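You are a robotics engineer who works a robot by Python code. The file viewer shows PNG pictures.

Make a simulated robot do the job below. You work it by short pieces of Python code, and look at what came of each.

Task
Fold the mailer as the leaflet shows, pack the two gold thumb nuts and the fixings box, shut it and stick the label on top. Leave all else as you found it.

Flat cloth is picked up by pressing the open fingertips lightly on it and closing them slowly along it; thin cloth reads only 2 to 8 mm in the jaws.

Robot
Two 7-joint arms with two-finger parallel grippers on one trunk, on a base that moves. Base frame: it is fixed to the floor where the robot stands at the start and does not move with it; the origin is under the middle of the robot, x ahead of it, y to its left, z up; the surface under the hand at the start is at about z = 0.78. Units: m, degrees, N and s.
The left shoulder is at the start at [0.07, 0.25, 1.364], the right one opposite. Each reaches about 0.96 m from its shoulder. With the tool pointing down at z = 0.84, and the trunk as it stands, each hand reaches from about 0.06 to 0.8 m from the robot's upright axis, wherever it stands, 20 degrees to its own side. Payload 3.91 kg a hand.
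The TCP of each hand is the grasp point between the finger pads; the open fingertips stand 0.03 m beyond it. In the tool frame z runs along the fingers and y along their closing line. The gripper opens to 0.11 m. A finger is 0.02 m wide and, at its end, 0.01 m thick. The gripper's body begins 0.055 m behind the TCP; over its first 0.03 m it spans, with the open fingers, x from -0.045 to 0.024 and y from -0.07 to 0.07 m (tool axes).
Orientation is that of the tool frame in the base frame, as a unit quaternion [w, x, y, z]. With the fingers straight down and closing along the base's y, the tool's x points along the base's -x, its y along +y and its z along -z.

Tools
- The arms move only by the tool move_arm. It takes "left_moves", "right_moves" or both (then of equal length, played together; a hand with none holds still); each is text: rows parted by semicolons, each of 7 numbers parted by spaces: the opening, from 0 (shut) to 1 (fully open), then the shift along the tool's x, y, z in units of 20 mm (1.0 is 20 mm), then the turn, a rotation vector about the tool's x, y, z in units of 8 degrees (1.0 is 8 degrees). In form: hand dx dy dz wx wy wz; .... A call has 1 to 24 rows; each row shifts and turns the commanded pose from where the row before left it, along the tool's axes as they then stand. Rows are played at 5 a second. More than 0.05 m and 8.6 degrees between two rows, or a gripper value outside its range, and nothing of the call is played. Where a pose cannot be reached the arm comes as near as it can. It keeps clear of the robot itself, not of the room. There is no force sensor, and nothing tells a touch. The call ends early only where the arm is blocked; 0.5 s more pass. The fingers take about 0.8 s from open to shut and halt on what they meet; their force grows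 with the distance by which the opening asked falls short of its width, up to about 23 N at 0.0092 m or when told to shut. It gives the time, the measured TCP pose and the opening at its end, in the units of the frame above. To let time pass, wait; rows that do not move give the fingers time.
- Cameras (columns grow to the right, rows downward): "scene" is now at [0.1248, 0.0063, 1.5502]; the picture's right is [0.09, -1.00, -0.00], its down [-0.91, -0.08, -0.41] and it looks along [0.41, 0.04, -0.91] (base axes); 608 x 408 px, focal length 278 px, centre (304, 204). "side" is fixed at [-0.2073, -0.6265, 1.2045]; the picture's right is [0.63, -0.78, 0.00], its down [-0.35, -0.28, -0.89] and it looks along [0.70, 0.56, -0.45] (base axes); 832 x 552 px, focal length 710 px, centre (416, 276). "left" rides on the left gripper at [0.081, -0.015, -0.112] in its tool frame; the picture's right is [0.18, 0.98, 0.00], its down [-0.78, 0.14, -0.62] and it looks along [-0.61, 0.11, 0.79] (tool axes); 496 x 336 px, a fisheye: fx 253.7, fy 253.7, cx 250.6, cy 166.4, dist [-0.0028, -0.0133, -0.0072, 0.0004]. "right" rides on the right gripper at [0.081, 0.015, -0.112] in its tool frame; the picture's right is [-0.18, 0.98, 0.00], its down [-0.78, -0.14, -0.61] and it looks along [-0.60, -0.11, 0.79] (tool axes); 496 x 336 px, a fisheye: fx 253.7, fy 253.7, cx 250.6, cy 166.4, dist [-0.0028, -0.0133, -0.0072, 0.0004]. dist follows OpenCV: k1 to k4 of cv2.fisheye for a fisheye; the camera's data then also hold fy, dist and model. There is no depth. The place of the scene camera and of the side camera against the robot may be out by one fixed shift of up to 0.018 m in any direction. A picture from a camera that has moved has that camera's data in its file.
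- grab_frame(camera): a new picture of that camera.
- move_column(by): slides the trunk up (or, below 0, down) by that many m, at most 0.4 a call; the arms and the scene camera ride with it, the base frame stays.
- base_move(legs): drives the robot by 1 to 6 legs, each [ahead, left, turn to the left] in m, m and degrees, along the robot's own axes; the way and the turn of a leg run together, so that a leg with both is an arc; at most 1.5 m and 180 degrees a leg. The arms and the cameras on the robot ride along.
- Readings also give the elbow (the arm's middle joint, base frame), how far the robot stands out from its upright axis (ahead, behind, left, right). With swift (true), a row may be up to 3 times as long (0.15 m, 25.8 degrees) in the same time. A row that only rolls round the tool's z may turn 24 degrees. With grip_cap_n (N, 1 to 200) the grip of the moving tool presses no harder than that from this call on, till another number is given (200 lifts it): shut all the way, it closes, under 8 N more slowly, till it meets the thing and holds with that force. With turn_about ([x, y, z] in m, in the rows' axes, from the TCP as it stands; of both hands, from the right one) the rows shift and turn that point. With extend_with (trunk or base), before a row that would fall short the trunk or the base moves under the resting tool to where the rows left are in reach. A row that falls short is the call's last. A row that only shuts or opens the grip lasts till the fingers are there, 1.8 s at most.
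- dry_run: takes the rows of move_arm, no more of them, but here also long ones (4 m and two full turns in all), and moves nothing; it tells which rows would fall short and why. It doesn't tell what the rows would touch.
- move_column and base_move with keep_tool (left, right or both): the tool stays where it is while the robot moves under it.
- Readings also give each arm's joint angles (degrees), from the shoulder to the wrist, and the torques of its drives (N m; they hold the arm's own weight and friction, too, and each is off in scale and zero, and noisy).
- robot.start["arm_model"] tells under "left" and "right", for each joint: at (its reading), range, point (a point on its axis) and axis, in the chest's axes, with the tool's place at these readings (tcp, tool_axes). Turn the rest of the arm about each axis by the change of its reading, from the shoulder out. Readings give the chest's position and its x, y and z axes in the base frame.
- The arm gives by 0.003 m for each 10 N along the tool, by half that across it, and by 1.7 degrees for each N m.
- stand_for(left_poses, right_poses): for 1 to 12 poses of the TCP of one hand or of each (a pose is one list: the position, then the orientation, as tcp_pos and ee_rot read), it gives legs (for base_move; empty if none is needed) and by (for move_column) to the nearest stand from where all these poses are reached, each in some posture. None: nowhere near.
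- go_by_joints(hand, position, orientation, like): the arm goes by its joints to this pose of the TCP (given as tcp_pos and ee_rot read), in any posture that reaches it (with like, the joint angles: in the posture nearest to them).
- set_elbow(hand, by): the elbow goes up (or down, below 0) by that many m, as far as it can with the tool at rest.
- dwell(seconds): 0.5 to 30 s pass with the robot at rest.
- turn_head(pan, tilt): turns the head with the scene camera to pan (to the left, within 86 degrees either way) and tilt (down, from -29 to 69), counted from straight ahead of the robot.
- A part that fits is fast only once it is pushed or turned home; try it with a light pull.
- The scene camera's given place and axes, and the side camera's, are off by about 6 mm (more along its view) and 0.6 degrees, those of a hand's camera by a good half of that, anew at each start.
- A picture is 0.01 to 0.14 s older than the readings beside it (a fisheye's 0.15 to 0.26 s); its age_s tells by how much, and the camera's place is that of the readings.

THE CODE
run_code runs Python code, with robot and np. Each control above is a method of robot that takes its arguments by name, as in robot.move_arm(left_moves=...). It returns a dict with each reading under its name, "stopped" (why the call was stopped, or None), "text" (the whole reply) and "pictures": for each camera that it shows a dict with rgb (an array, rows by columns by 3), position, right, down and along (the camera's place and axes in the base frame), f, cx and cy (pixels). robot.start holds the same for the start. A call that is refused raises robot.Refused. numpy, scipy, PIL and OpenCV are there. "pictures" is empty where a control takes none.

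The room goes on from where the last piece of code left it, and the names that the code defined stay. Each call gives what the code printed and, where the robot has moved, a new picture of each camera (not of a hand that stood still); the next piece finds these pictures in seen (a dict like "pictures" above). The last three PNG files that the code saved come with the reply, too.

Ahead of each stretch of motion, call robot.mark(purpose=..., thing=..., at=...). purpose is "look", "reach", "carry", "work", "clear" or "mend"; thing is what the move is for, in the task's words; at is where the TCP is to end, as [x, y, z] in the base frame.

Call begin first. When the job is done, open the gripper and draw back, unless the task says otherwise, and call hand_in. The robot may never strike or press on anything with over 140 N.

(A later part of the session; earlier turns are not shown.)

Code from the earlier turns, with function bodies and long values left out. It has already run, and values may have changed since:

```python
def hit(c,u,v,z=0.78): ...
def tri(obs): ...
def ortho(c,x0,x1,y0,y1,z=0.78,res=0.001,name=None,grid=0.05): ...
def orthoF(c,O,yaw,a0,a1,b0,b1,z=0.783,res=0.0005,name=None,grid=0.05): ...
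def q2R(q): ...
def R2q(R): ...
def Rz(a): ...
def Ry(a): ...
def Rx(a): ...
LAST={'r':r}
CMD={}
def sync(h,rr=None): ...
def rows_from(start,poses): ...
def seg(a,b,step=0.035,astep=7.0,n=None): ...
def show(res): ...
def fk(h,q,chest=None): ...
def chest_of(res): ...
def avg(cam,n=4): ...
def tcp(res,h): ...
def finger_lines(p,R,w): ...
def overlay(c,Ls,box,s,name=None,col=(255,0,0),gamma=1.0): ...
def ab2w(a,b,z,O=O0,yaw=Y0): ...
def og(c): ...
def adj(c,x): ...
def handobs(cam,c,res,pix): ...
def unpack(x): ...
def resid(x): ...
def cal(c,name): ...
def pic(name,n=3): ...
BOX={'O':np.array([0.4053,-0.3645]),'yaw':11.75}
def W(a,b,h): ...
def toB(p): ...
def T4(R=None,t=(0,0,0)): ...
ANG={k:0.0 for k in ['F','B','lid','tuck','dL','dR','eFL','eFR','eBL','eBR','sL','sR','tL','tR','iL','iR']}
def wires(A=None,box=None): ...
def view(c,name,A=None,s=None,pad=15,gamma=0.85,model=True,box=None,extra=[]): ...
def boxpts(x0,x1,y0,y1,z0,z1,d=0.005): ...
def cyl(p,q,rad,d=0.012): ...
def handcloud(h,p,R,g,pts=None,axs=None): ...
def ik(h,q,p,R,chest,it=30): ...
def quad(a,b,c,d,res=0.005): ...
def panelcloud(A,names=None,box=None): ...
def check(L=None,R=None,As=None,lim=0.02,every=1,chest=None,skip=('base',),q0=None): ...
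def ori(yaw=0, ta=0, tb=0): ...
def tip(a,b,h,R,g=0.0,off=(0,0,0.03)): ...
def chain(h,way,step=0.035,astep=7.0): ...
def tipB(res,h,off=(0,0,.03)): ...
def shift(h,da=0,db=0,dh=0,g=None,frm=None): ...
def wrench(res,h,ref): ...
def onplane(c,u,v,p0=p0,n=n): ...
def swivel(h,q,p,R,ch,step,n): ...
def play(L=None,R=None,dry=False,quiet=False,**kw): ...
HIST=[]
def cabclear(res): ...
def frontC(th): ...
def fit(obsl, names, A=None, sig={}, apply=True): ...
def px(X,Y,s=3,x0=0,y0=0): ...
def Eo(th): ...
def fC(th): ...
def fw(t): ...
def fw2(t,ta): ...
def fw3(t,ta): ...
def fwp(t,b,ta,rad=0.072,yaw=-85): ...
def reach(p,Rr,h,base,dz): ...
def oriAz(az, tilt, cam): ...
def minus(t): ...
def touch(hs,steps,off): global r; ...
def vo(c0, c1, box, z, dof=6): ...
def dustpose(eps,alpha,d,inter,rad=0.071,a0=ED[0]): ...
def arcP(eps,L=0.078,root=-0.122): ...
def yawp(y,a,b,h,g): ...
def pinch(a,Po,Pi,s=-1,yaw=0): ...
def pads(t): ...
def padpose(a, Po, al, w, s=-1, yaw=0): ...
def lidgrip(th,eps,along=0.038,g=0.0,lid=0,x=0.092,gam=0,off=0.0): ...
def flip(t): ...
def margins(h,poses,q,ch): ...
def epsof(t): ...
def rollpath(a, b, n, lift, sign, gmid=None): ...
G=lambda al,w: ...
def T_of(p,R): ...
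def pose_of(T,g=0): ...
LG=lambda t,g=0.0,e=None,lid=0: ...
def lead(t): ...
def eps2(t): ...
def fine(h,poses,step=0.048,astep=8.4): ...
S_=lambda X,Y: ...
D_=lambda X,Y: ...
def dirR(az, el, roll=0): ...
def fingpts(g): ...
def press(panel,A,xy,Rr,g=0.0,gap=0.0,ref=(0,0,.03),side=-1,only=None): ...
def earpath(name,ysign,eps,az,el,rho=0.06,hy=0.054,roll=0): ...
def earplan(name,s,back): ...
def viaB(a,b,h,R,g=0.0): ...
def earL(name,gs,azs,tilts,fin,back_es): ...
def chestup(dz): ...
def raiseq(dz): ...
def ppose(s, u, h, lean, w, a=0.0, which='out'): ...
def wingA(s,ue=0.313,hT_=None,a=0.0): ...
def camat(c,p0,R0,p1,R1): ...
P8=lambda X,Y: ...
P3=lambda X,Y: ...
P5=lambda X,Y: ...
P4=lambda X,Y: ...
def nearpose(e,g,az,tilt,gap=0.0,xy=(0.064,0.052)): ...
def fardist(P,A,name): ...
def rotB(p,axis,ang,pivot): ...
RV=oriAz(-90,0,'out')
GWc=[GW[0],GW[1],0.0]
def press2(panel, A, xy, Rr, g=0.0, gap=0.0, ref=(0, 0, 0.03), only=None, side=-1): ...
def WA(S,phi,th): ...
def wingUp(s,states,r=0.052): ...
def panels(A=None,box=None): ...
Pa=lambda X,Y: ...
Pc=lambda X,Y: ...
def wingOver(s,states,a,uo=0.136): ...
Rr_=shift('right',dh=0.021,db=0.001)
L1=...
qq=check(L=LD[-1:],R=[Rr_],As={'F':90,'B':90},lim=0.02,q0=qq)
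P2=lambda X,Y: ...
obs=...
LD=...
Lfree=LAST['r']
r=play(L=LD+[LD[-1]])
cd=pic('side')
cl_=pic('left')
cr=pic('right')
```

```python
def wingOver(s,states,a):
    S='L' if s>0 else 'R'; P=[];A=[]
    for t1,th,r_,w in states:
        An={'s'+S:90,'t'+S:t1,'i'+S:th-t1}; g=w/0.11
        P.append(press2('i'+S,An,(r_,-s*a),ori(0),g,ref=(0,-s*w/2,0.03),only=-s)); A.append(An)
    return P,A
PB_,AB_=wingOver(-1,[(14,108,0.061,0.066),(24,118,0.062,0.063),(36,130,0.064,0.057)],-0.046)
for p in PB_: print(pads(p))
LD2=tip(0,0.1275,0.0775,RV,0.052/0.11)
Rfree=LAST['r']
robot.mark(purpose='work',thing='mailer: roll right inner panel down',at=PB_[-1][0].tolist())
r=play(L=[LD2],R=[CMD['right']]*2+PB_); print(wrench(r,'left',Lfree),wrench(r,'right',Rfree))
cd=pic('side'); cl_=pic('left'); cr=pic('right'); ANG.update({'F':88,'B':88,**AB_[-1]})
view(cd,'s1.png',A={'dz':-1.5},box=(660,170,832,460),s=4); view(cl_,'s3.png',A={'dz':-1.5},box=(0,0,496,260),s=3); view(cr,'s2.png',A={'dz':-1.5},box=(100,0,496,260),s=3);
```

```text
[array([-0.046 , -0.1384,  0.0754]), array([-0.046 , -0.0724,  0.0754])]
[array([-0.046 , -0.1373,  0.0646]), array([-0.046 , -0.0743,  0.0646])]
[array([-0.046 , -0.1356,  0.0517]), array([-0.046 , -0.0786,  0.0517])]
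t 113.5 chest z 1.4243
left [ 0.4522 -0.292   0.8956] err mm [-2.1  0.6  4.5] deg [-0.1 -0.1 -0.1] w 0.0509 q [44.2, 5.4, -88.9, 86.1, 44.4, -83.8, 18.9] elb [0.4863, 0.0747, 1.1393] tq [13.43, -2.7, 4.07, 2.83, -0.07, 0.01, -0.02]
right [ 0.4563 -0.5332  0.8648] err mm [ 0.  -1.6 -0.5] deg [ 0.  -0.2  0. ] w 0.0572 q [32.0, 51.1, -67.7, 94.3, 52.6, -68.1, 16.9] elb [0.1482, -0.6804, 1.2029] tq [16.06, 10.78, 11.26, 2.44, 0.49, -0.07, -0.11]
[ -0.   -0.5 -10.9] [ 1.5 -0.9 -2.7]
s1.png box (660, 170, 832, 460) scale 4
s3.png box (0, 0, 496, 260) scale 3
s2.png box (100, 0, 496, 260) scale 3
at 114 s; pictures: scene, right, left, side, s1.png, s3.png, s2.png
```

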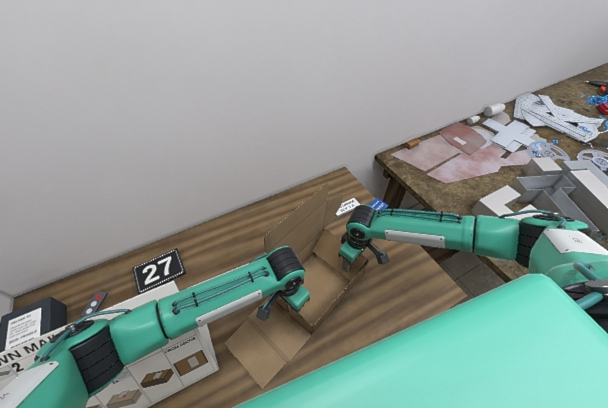

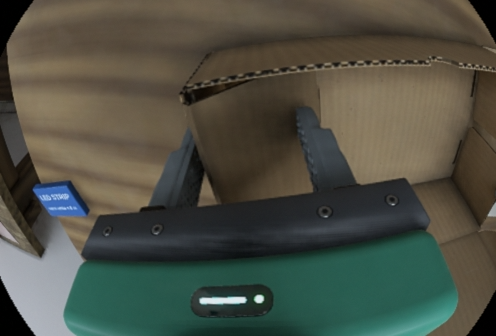

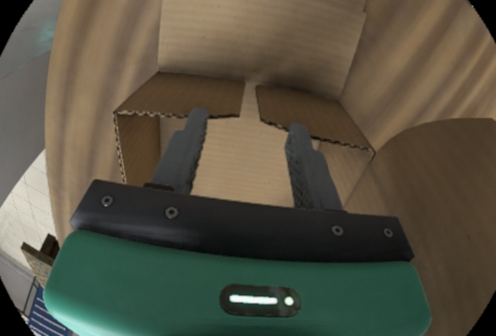

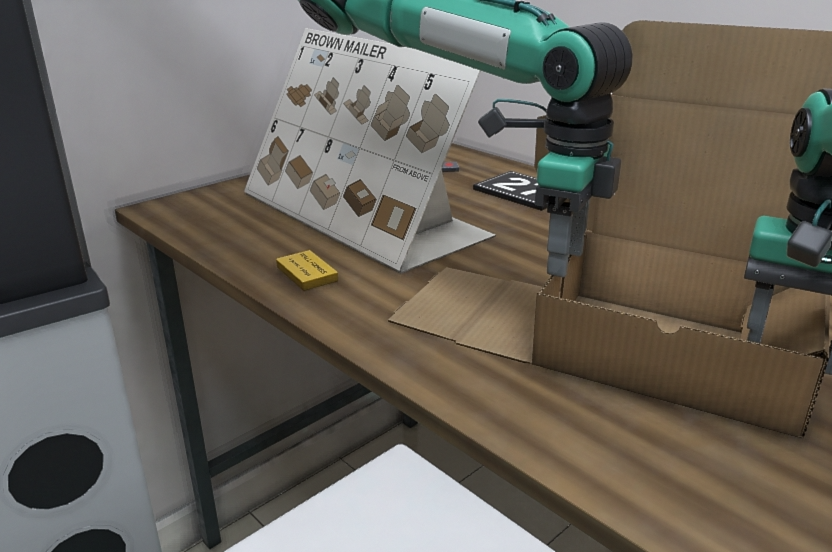

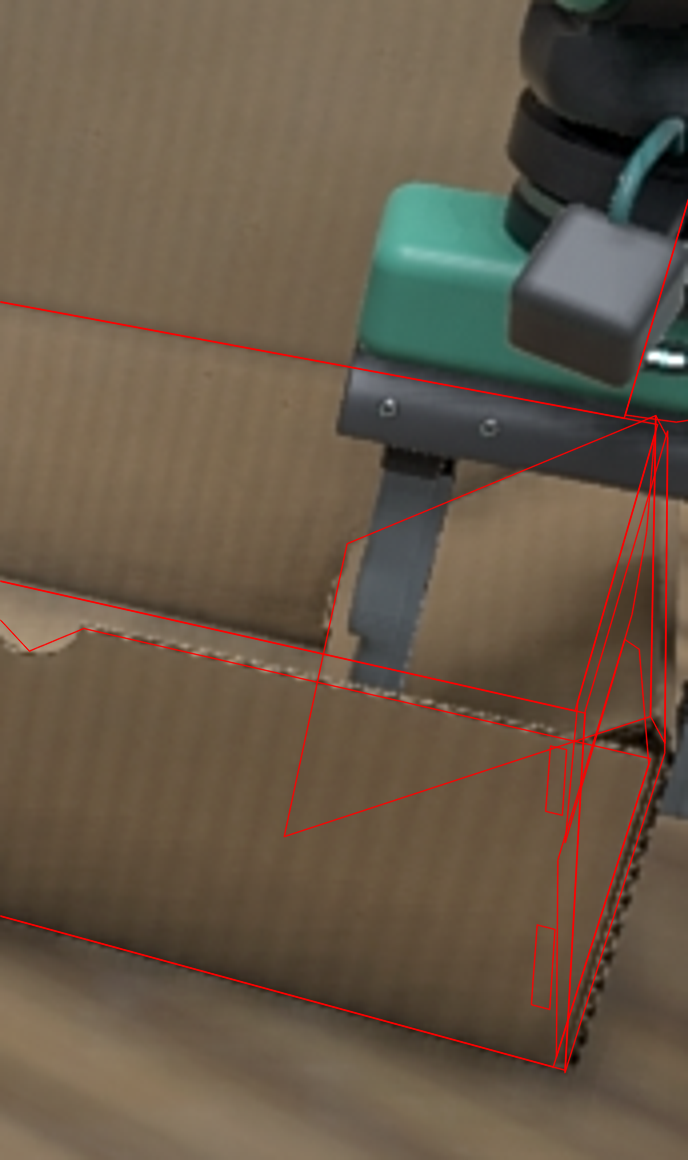

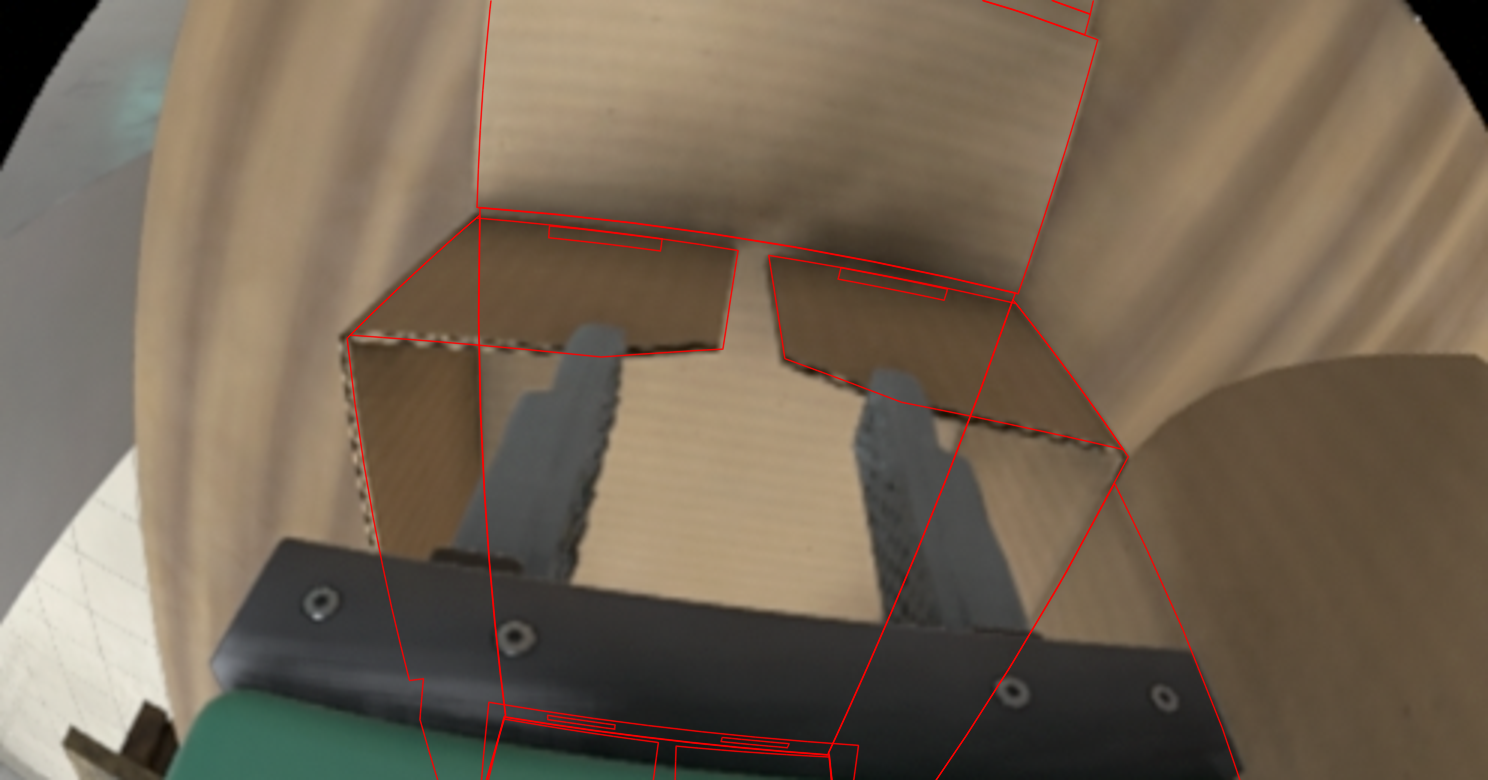

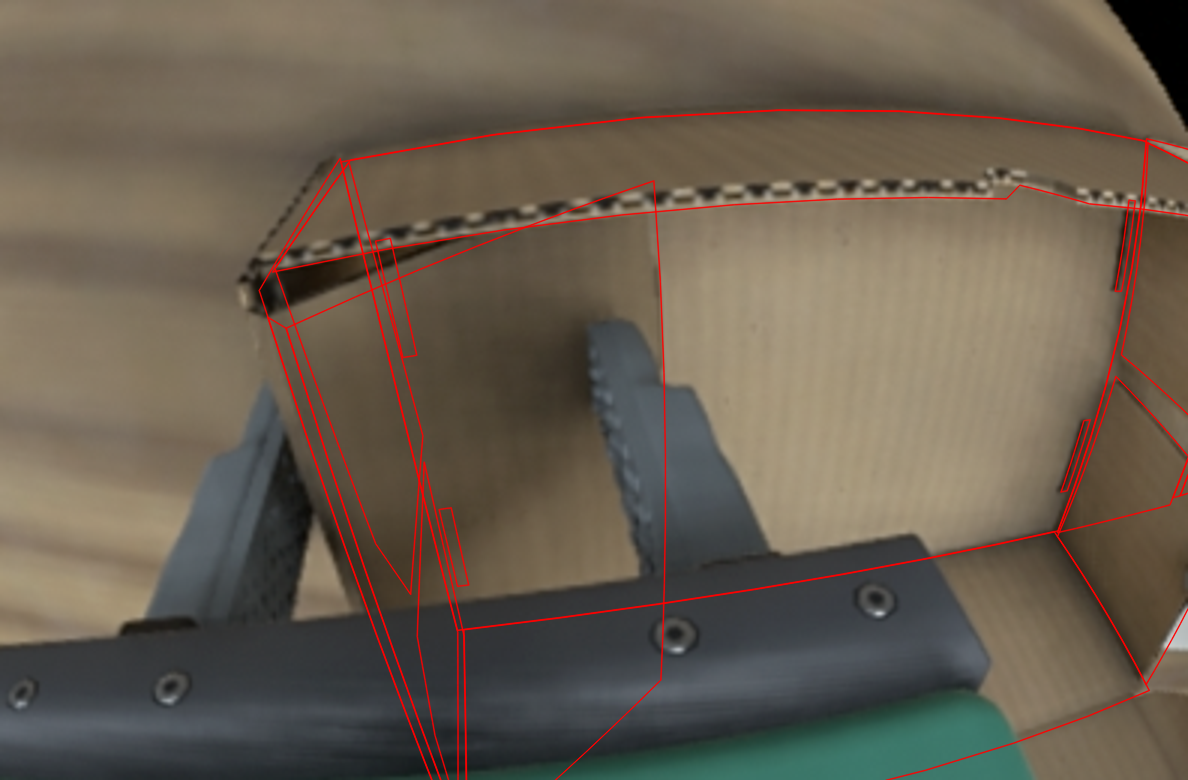

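```python
PB_,AB_=wingOver(-1,[(48,142,0.066,0.0475),(59,154,0.067,0.036),(69,165,0.068,0.025),(78,174,0.068,0.0165)],-0.046)
RC=tip(-0.046,-0.1292,0.018,ori(0),0.0)
for p in PB_: print(pads(p))
robot.mark(purpose='work',thing='mailer: lock right side wall',at=RC[0].tolist())
r=play(R=PB_+[RC,RC,RC]); print(wrench(r,'left',Lfree),wrench(r,'right',Rfree))
cd=pic('side'); cl_=pic('left'); cr=pic('right'); ANG.update({'sR':90,'tR':90,'iR':90,'eFR':90,'eBR':90})
view(cd,'s1.png',A={'dz':-1.5},box=(660,170,832,460),s=4,model=False); view(cr,'s2.png',A={'dz':-1.5},box=(170,20,400,220),s=5,model=False);
```

```text
[array([-0.046 , -0.1332,  0.0397]), array([-0.046 , -0.0857,  0.0397])]
[array([-0.046 , -0.132 ,  0.0302]), array([-0.046 , -0.096 ,  0.0302])]
[array([-0.046 , -0.1322,  0.0234]), array([-0.046 , -0.1072,  0.0234])]
[array([-0.046 , -0.1338,  0.0202]), array([-0.046 , -0.1173,  0.0202])]
t 115.0 chest z 1.425
left [ 0.4529 -0.2899  0.8966] err mm [-1.4  2.7  5.5] deg [-0.1 -0.2 -0.1] w 0.0511 q [44.2, 5.3, -88.9, 85.7, 44.4, -83.7, 18.7] elb [0.4875, 0.0766, 1.1392] tq [13.73, -3.89, 3.87, 2.89, 0.17, 0.09, -0.02]
right [ 0.4608 -0.5531  0.8344] err mm [0.1 0.2 2.8] deg [-0.1 -0.6 -0.1] w 0.0085 q [31.3, 49.3, -67.7, 87.5, 53.1, -64.3, 12.8] elb [0.1516, -0.6703, 1.1929] tq [13.68, 12.11, 9.63, -0.66, -0.49, 0.13, -0.15]
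[-0.9 -0.8 -9.9] [  3.3  -5.2 -13.4]
s1.png box (660, 170, 832, 460) scale 4
s2.png box (170, 20, 400, 220) scale 5
at 115 s; pictures: scene, right, side, s1.png, s2.png
```

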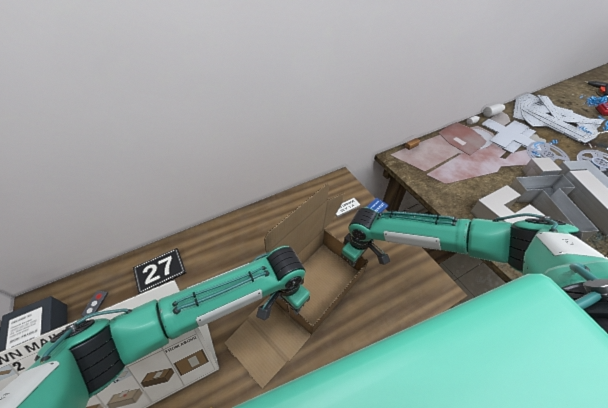

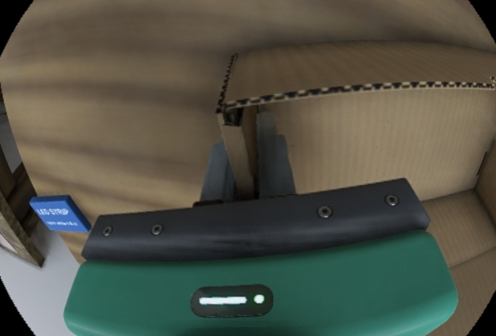

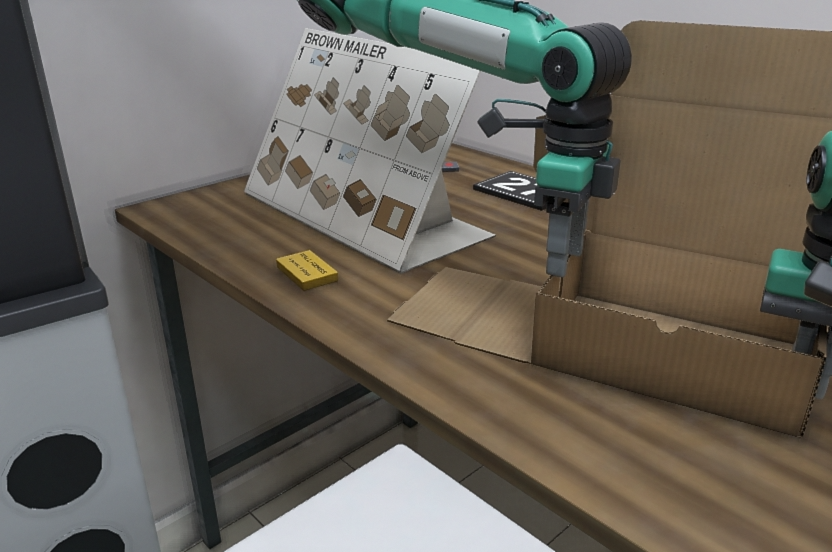

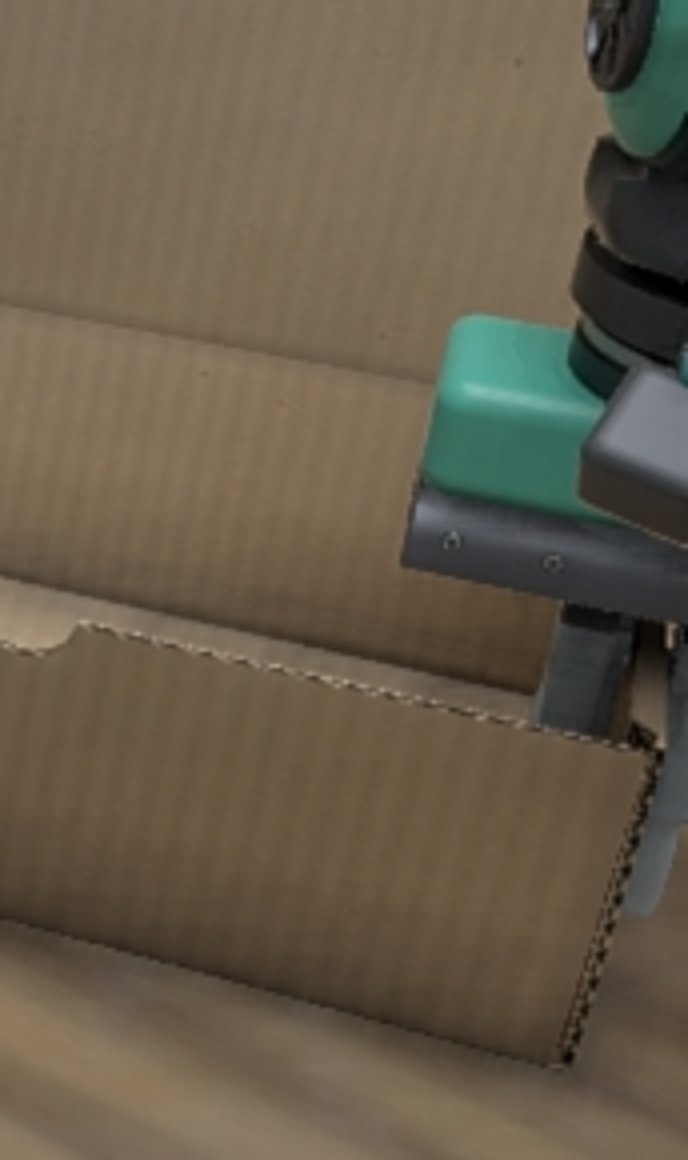

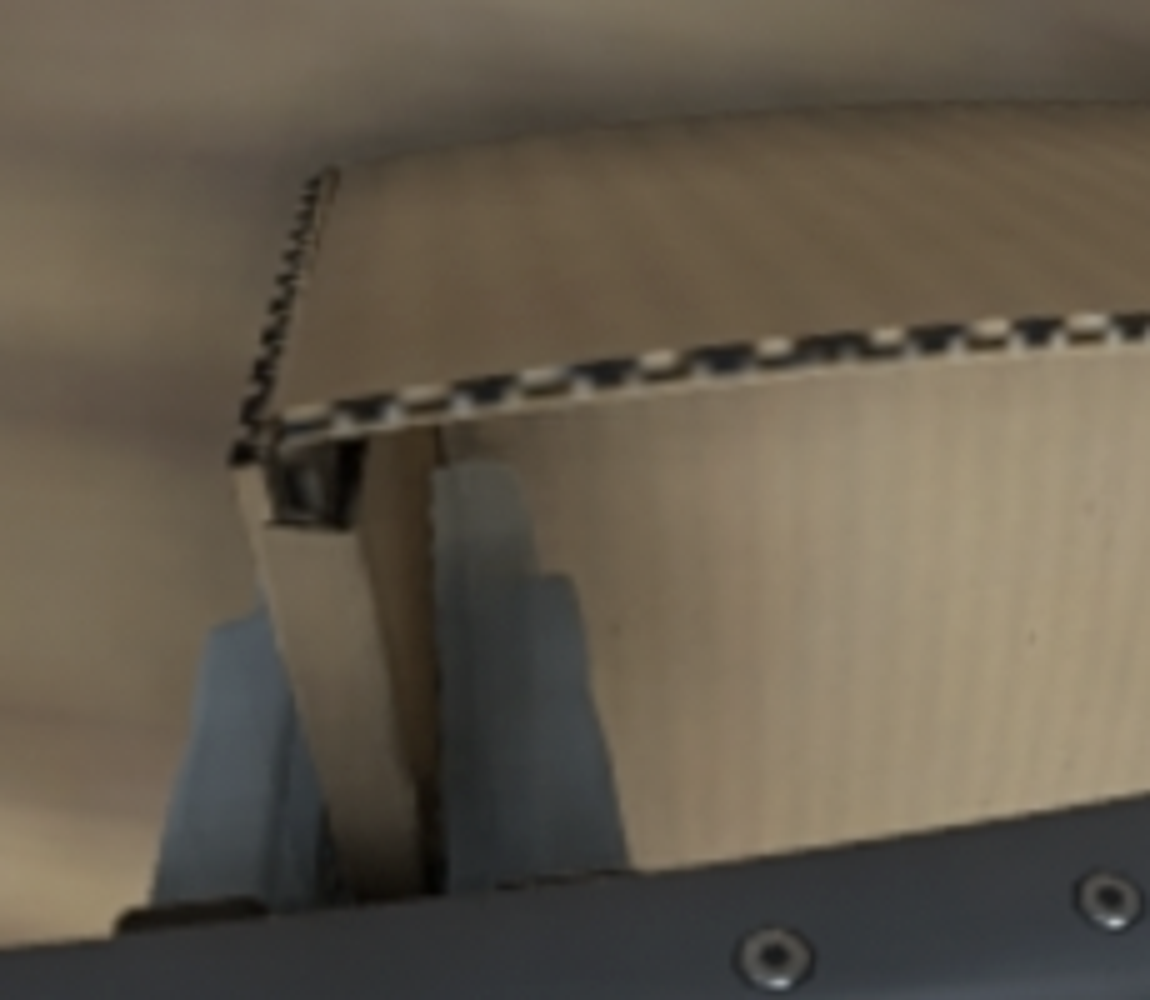

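```python
robot.mark(purpose='clear',thing='mailer: let go of right side wall',at=(RC[0]+[0,0,0.03]).tolist())
r=play(R=[shift('right',dh=0.002,g=0.2),shift('right',dh=0.012,db=0.004,g=0.38),shift('right',dh=0.035,db=0.008,g=0.45)])
cr=pic('right'); view(cr,'s2.png',A={'dz':-1.5},box=(150,20,400,220),s=5,model=False);
```

```text
t 116.1 chest z 1.4251
left [ 0.4542 -0.2925  0.8948] err mm [-0.1  0.1  3.7] deg [-0.1 -0.2 -0.1] w 0.051 q [44.2, 5.3, -88.9, 85.9, 44.3, -83.8, 18.9] elb [0.4867, 0.0736, 1.1378] tq [13.15, -1.86, 3.82, 3.08, 0.04, -0.15, 0.02]
right [ 0.4603 -0.5476  0.8649] err mm [ 1.2 -2.1 -1.7] deg [-0.2 -0.3 -0.1] w 0.0505 q [32.1, 51.4, -66.8, 93.0, 53.3, -68.0, 15.2] elb [0.1429, -0.6795, 1.2073] tq [16.26, 11.35, 11.51, 2.18, 0.2, -0.34, -0.17]
s2.png box (150, 20, 400, 220) scale 5
at 116 s; pictures: scene, right, side, s2.png
```

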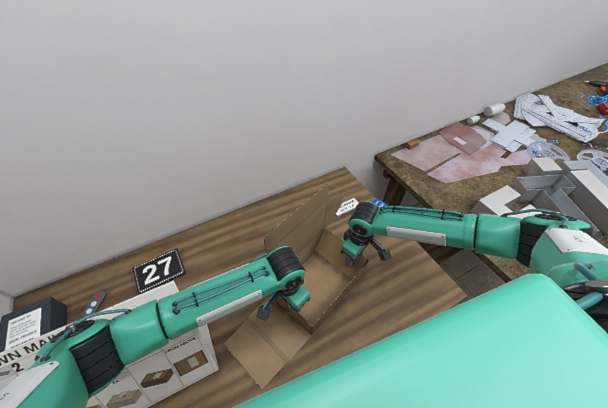

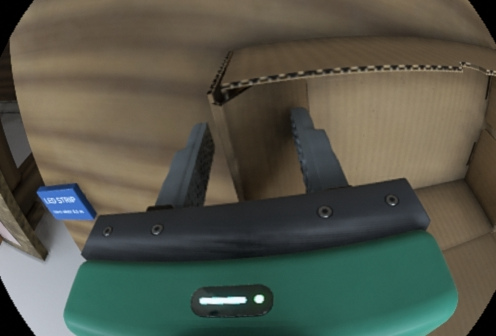

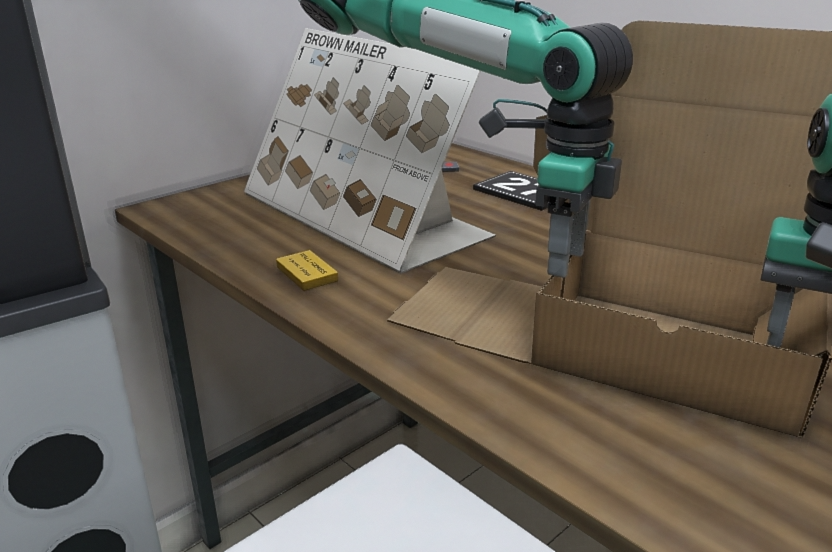

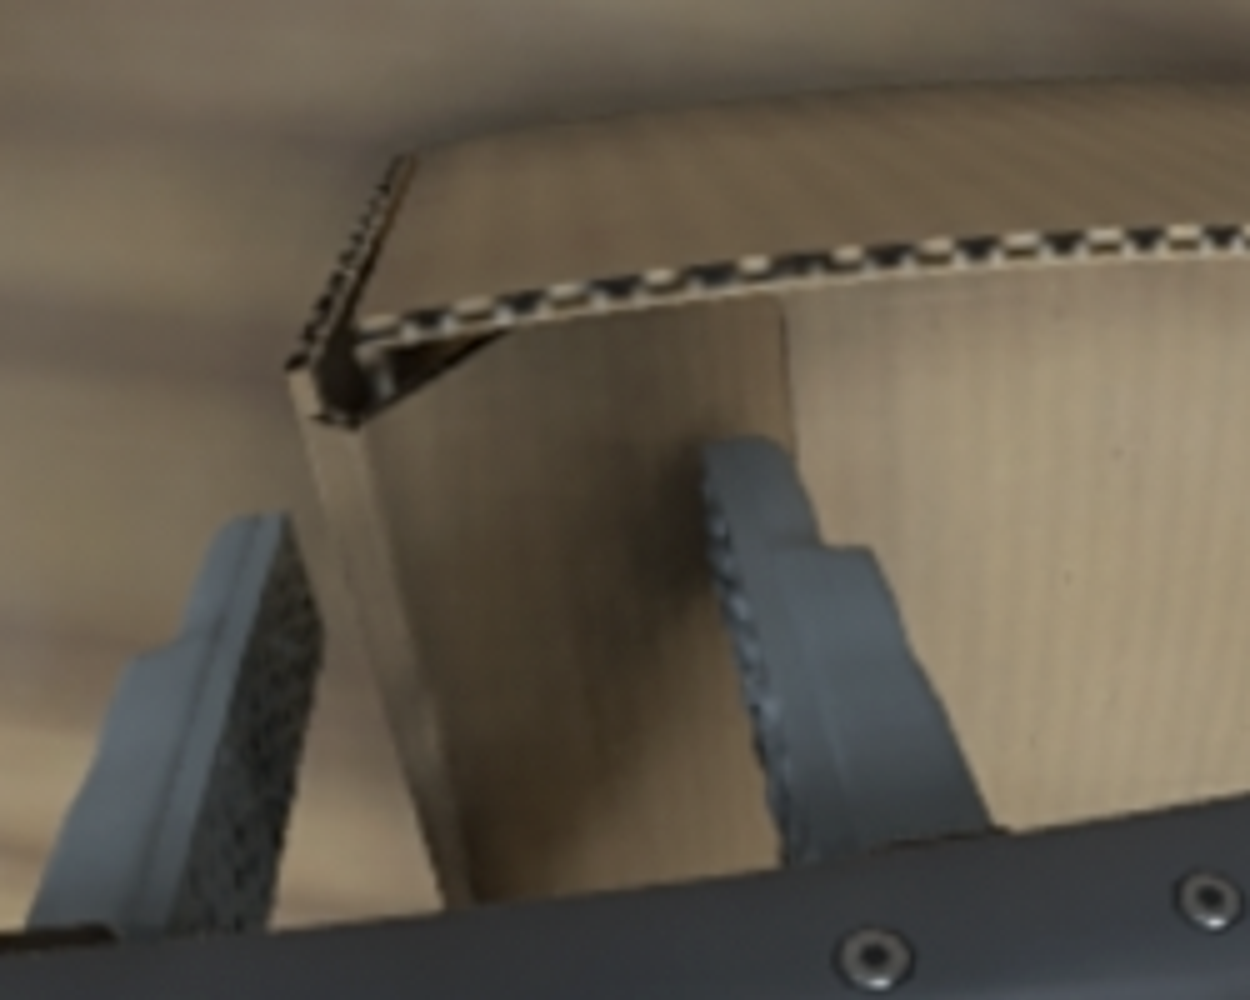

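```python
A_=-0.046
P=[ppose(-1,u,h,ln,w,A_,'in') for u,h,ln,w in [(0.094,0.040,-1,0.048),(0.102,0.027,-3,0.040),(0.112,0.018,-5,0.031),(0.121,0.014,-6,0.023),(0.1265,0.012,-6,0.018),(0.1275,0.009,-6,0.018)]]
sq=[P[-1][0],P[-1][1],0.0]
for p in P: print(pads(p))
robot.mark(purpose='mend',thing='mailer: press right inner panel home',at=P[-1][0].tolist())
r=play(R=P+[sq,sq]); print(wrench(r,'left',Lfree),wrench(r,'right',Rfree))
cr=pic('right'); view(cr,'s2.png',A={'dz':-1.5},box=(170,20,400,220),s=5,model=False);
```

```text
[array([-0.046 , -0.142 ,  0.0408]), array([-0.046, -0.094,  0.04 ])]
[array([-0.046 , -0.1419,  0.0291]), array([-0.046, -0.102,  0.027])]
[array([-0.046 , -0.1429,  0.0207]), array([-0.046, -0.112,  0.018])]
[array([-0.046 , -0.1439,  0.0164]), array([-0.046, -0.121,  0.014])]
[array([-0.046 , -0.1444,  0.0139]), array([-0.046 , -0.1265,  0.012 ])]
[array([-0.046 , -0.1454,  0.0109]), array([-0.046 , -0.1275,  0.009 ])]
t 118.0 chest z 1.4247
left [ 0.4533 -0.2922  0.8953] err mm [-1.   0.4  4.2] deg [-0.1 -0.2 -0.1] w 0.0524 q [44.3, 5.3, -88.8, 85.9, 44.4, -83.8, 18.8] elb [0.4856, 0.0761, 1.135] tq [13.54, -2.96, 3.64, 3.15, 0.08, -0.1, 0.03]
right [ 0.4629 -0.557   0.8247] err mm [1.3 0.4 1.3] deg [ 2.5  0.1 -0.1] w 0.0126 q [31.8, 48.6, -69.5, 86.7, 49.2, -64.2, 15.3] elb [0.1546, -0.6692, 1.1896] tq [15.38, 15.61, 9.84, -1.52, -1.68, -0.44, -0.18]
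[ -0.5   0.1 -10. ] [  2.3 -10.3 -11.8]
s2.png box (170, 20, 400, 220) scale 5
at 118 s; pictures: scene, right, side, s2.png
```

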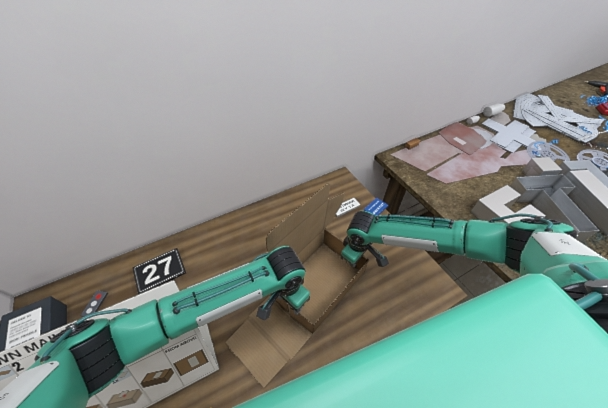

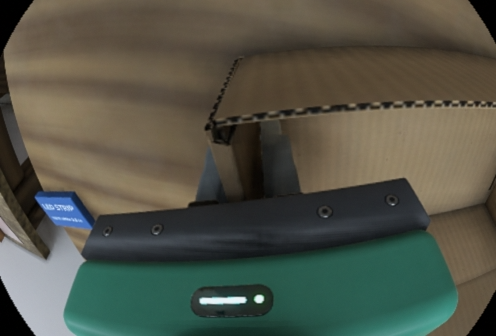

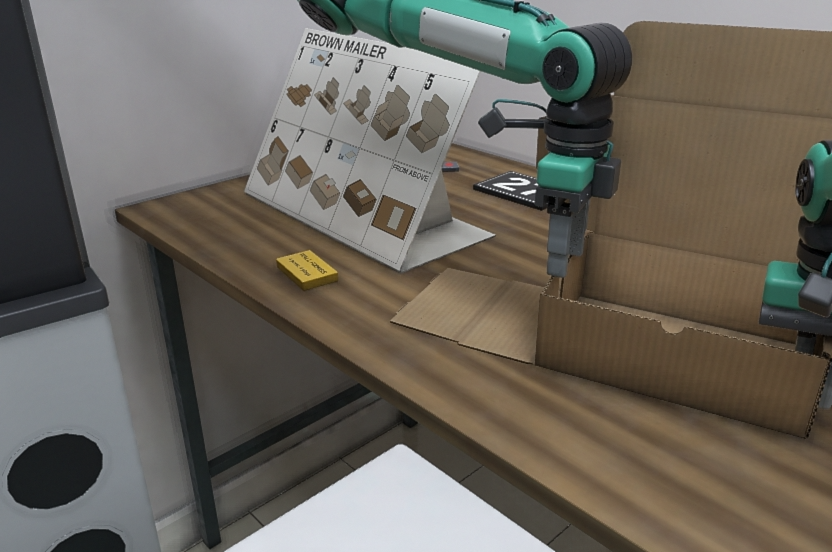

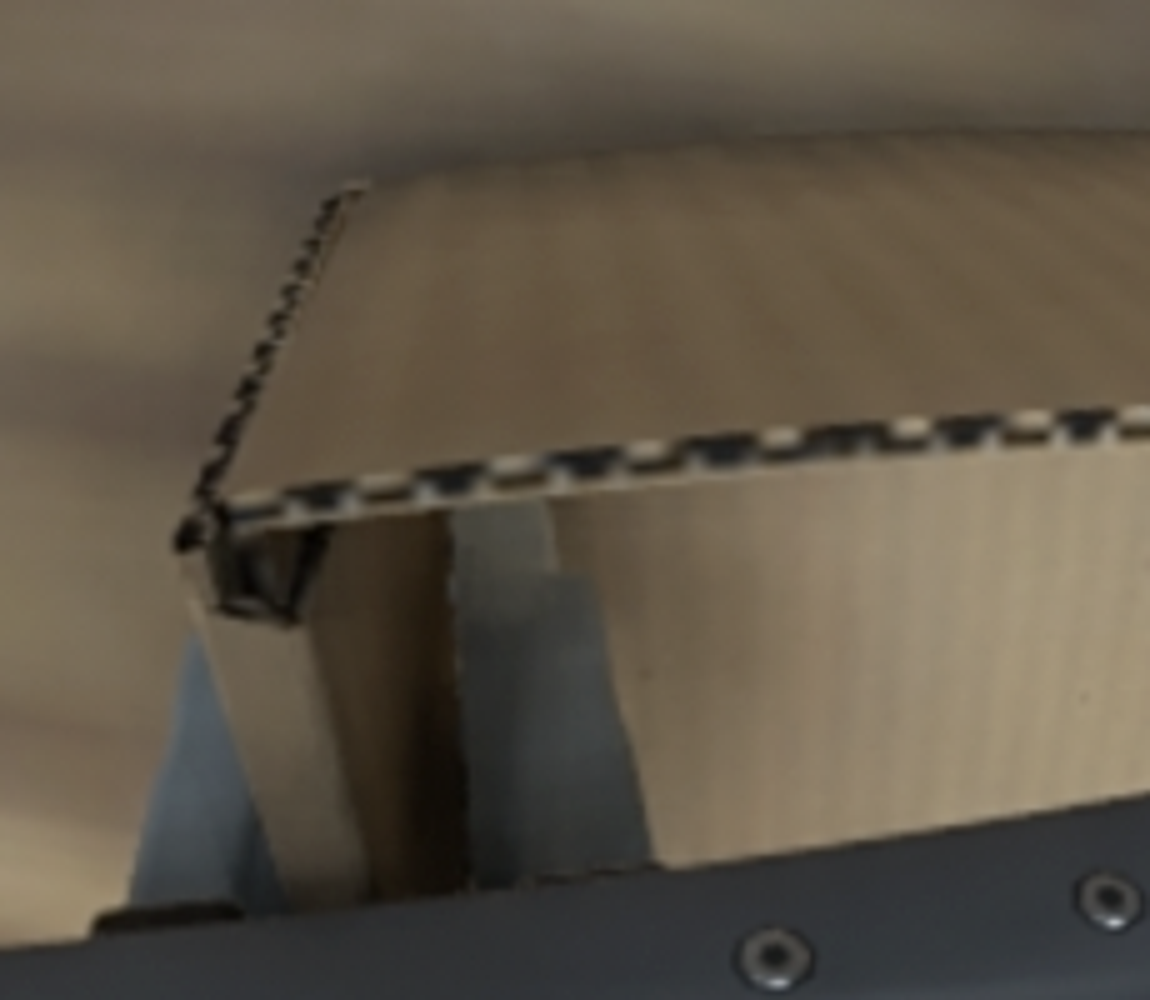

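```python
robot.mark(purpose='clear',thing='mailer: let go of right side wall',at=(RC[0]+[0,0,0.03]).tolist())
o=[CMD['right'][0],CMD['right'][1],0.36]
r=play(R=[o,shift('right',dh=0.012,db=0.003,g=0.36),tip(-0.046,-0.125,0.05,ori(0),0.45)])
cr=pic('right'); view(cr,'s2.png',A={'dz':-1.5},box=(150,20,400,220),s=5,model=False);
```

```text
t 119.5 chest z 1.4245
left [ 0.4534 -0.2927  0.8949] err mm [-0.9 -0.1  3.8] deg [-0.1 -0.2 -0.1] w 0.0508 q [44.2, 5.3, -88.9, 86.0, 44.4, -83.8, 18.9] elb [0.4856, 0.0761, 1.135] tq [13.66, -2.16, 3.93, 3.17, 0.0, -0.13, -0.01]
right [ 0.4611 -0.5516  0.8616] err mm [ 1.2 -2.4 -2. ] deg [-0.1 -0.4  0. ] w 0.0495 q [32.6, 51.5, -67.6, 92.0, 54.0, -67.0, 14.4] elb [0.1454, -0.681, 1.205] tq [16.14, 11.61, 11.7, 3.94, 0.42, -0.08, -0.08]
s2.png box (150, 20, 400, 220) scale 5
at 120 s; pictures: scene, right, side, s2.png
```

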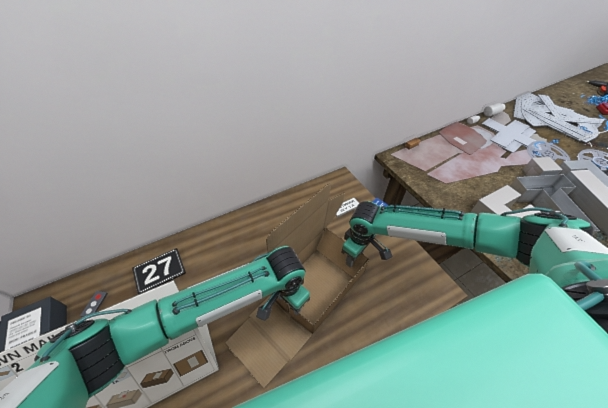

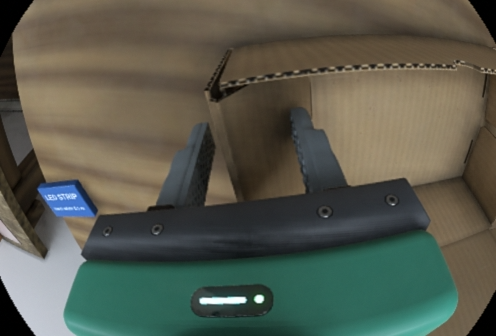

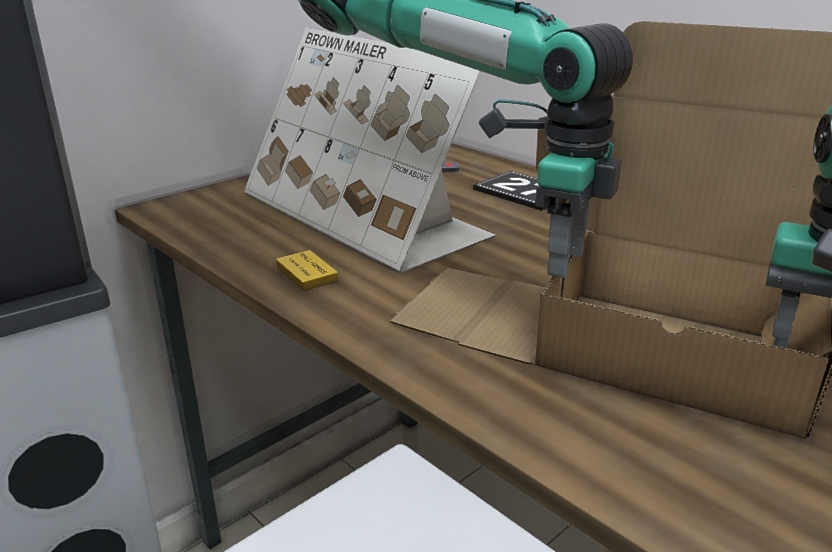

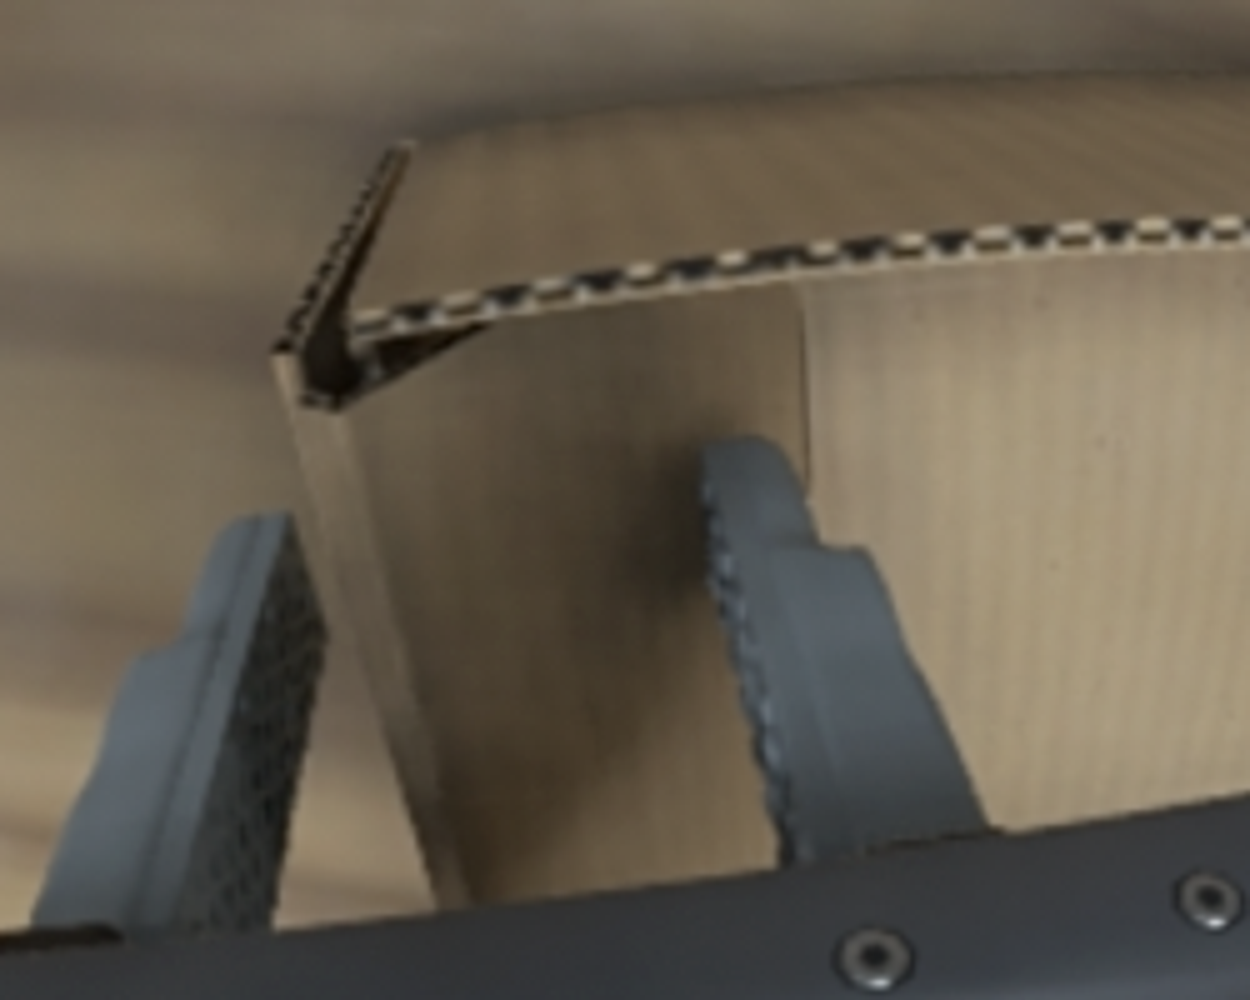

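```python
cr=pic('right',8); cd=pic('side',8)
view(cr,'s1.png',box=(280,60,340,140),s=12,model=False,gamma=0.7); view(cd,'s2.png',box=(350,65,465,175),s=9,model=False,gamma=1.0); view(cd,'s3.png',box=(380,262,470,335),s=12,model=False,gamma=0.9)
import glob,os; print(sorted(glob.glob('*.png'),key=os.path.getmtime)[:80])
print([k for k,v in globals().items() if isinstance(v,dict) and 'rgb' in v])
```

```text
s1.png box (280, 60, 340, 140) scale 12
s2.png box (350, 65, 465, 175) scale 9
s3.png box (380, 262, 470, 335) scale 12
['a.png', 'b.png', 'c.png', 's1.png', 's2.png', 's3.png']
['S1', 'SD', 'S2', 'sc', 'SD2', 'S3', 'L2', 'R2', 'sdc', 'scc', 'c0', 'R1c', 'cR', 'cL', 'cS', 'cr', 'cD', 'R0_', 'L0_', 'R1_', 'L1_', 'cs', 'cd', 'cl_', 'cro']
at 120 s; pictures: s1.png, s2.png, s3.png
```

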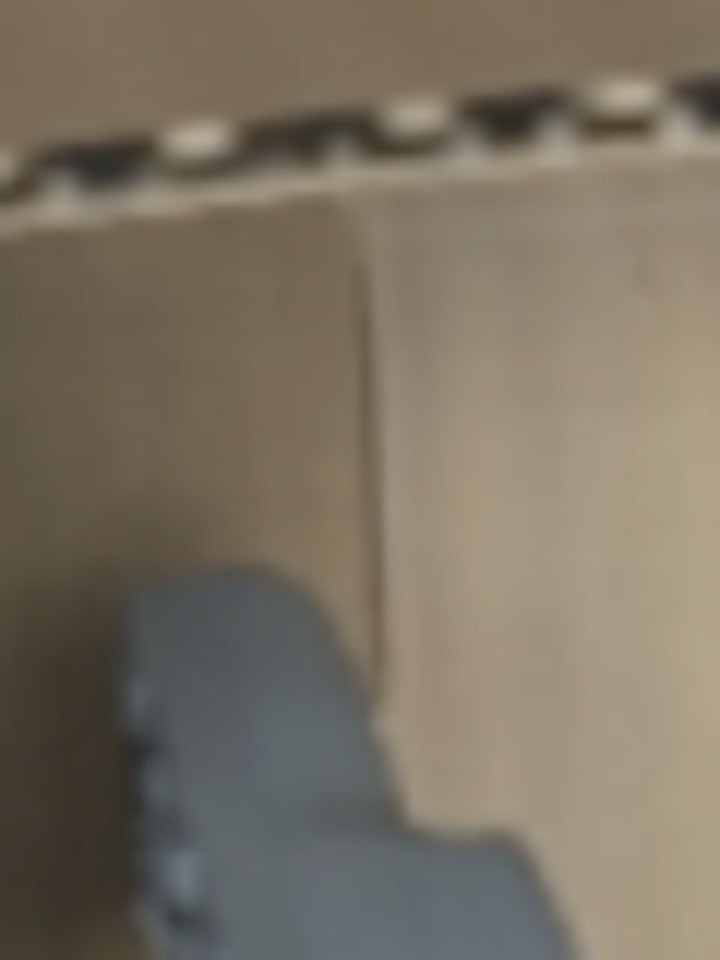

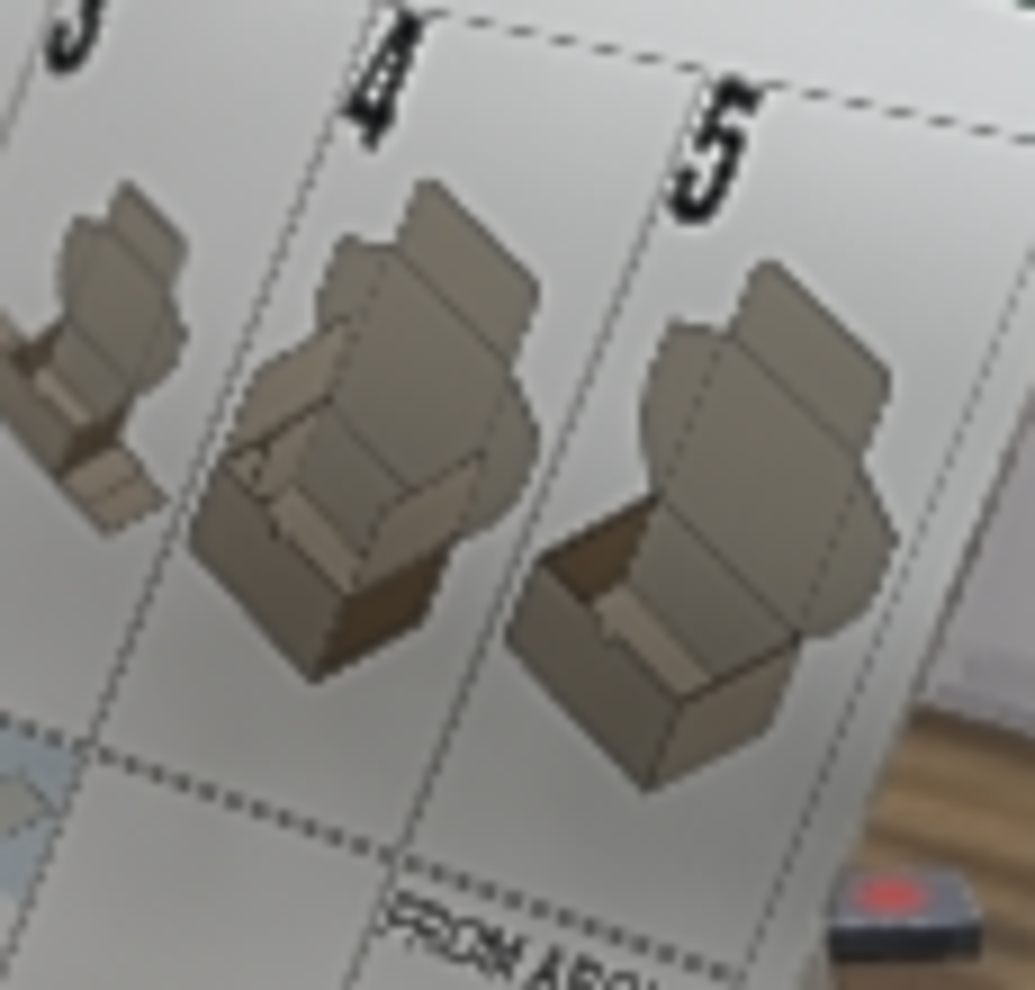

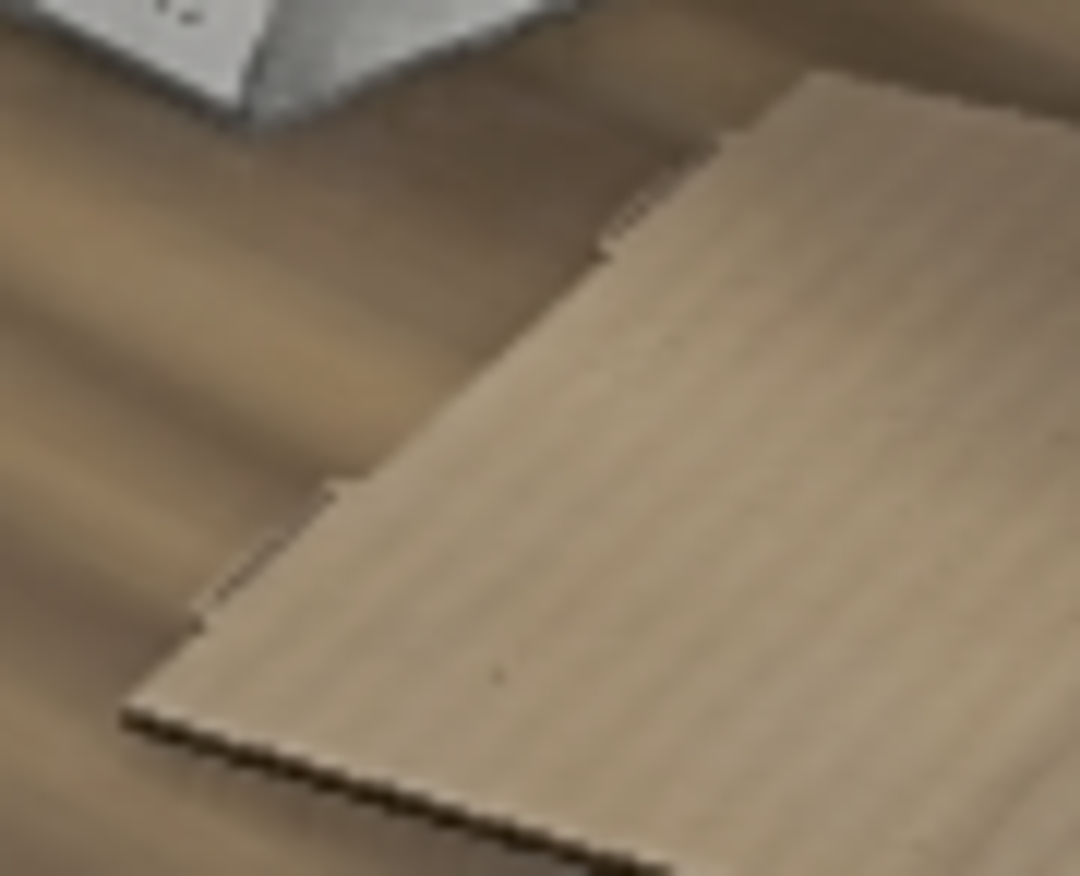

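```python
cl_=pic('left'); cd=pic('side'); cr=pic('right')
ANG.update({'sR':87.5,'tR':45,'iR':97,'dz':-1.5}); BOX['O']=BOX['O']+[0.0006,-0.0028]
view(cr,'s2.png',box=(180,30,330,180),s=8); view(cd,'s1.png',box=(500,260,832,450),s=4); view(cl_,'s3.png',box=(90,40,400,200),s=4)
rs=[h for h in HIST if abs(h['time']-118.0)<0.05][0]; print('squeeze inner pad',tipB(rs,'right',(0,0.0063,0.03)))
rs=[h for h in HIST if abs(h['time']-115.0)<0.05][0]; print('flat squeeze inner pad',tipB(rs,'right',(0,0.0043,0.03)))
```

```text
s2.png box (180, 30, 330, 180) scale 8
s1.png box (500, 260, 832, 450) scale 4
s3.png box (90, 40, 400, 200) scale 4
squeeze inner pad [-0.04439231 -0.12591233  0.01077233]
flat squeeze inner pad [-0.04561401 -0.12191708  0.0207887 ]
at 120 s; pictures: s2.png, s1.png, s3.png
```

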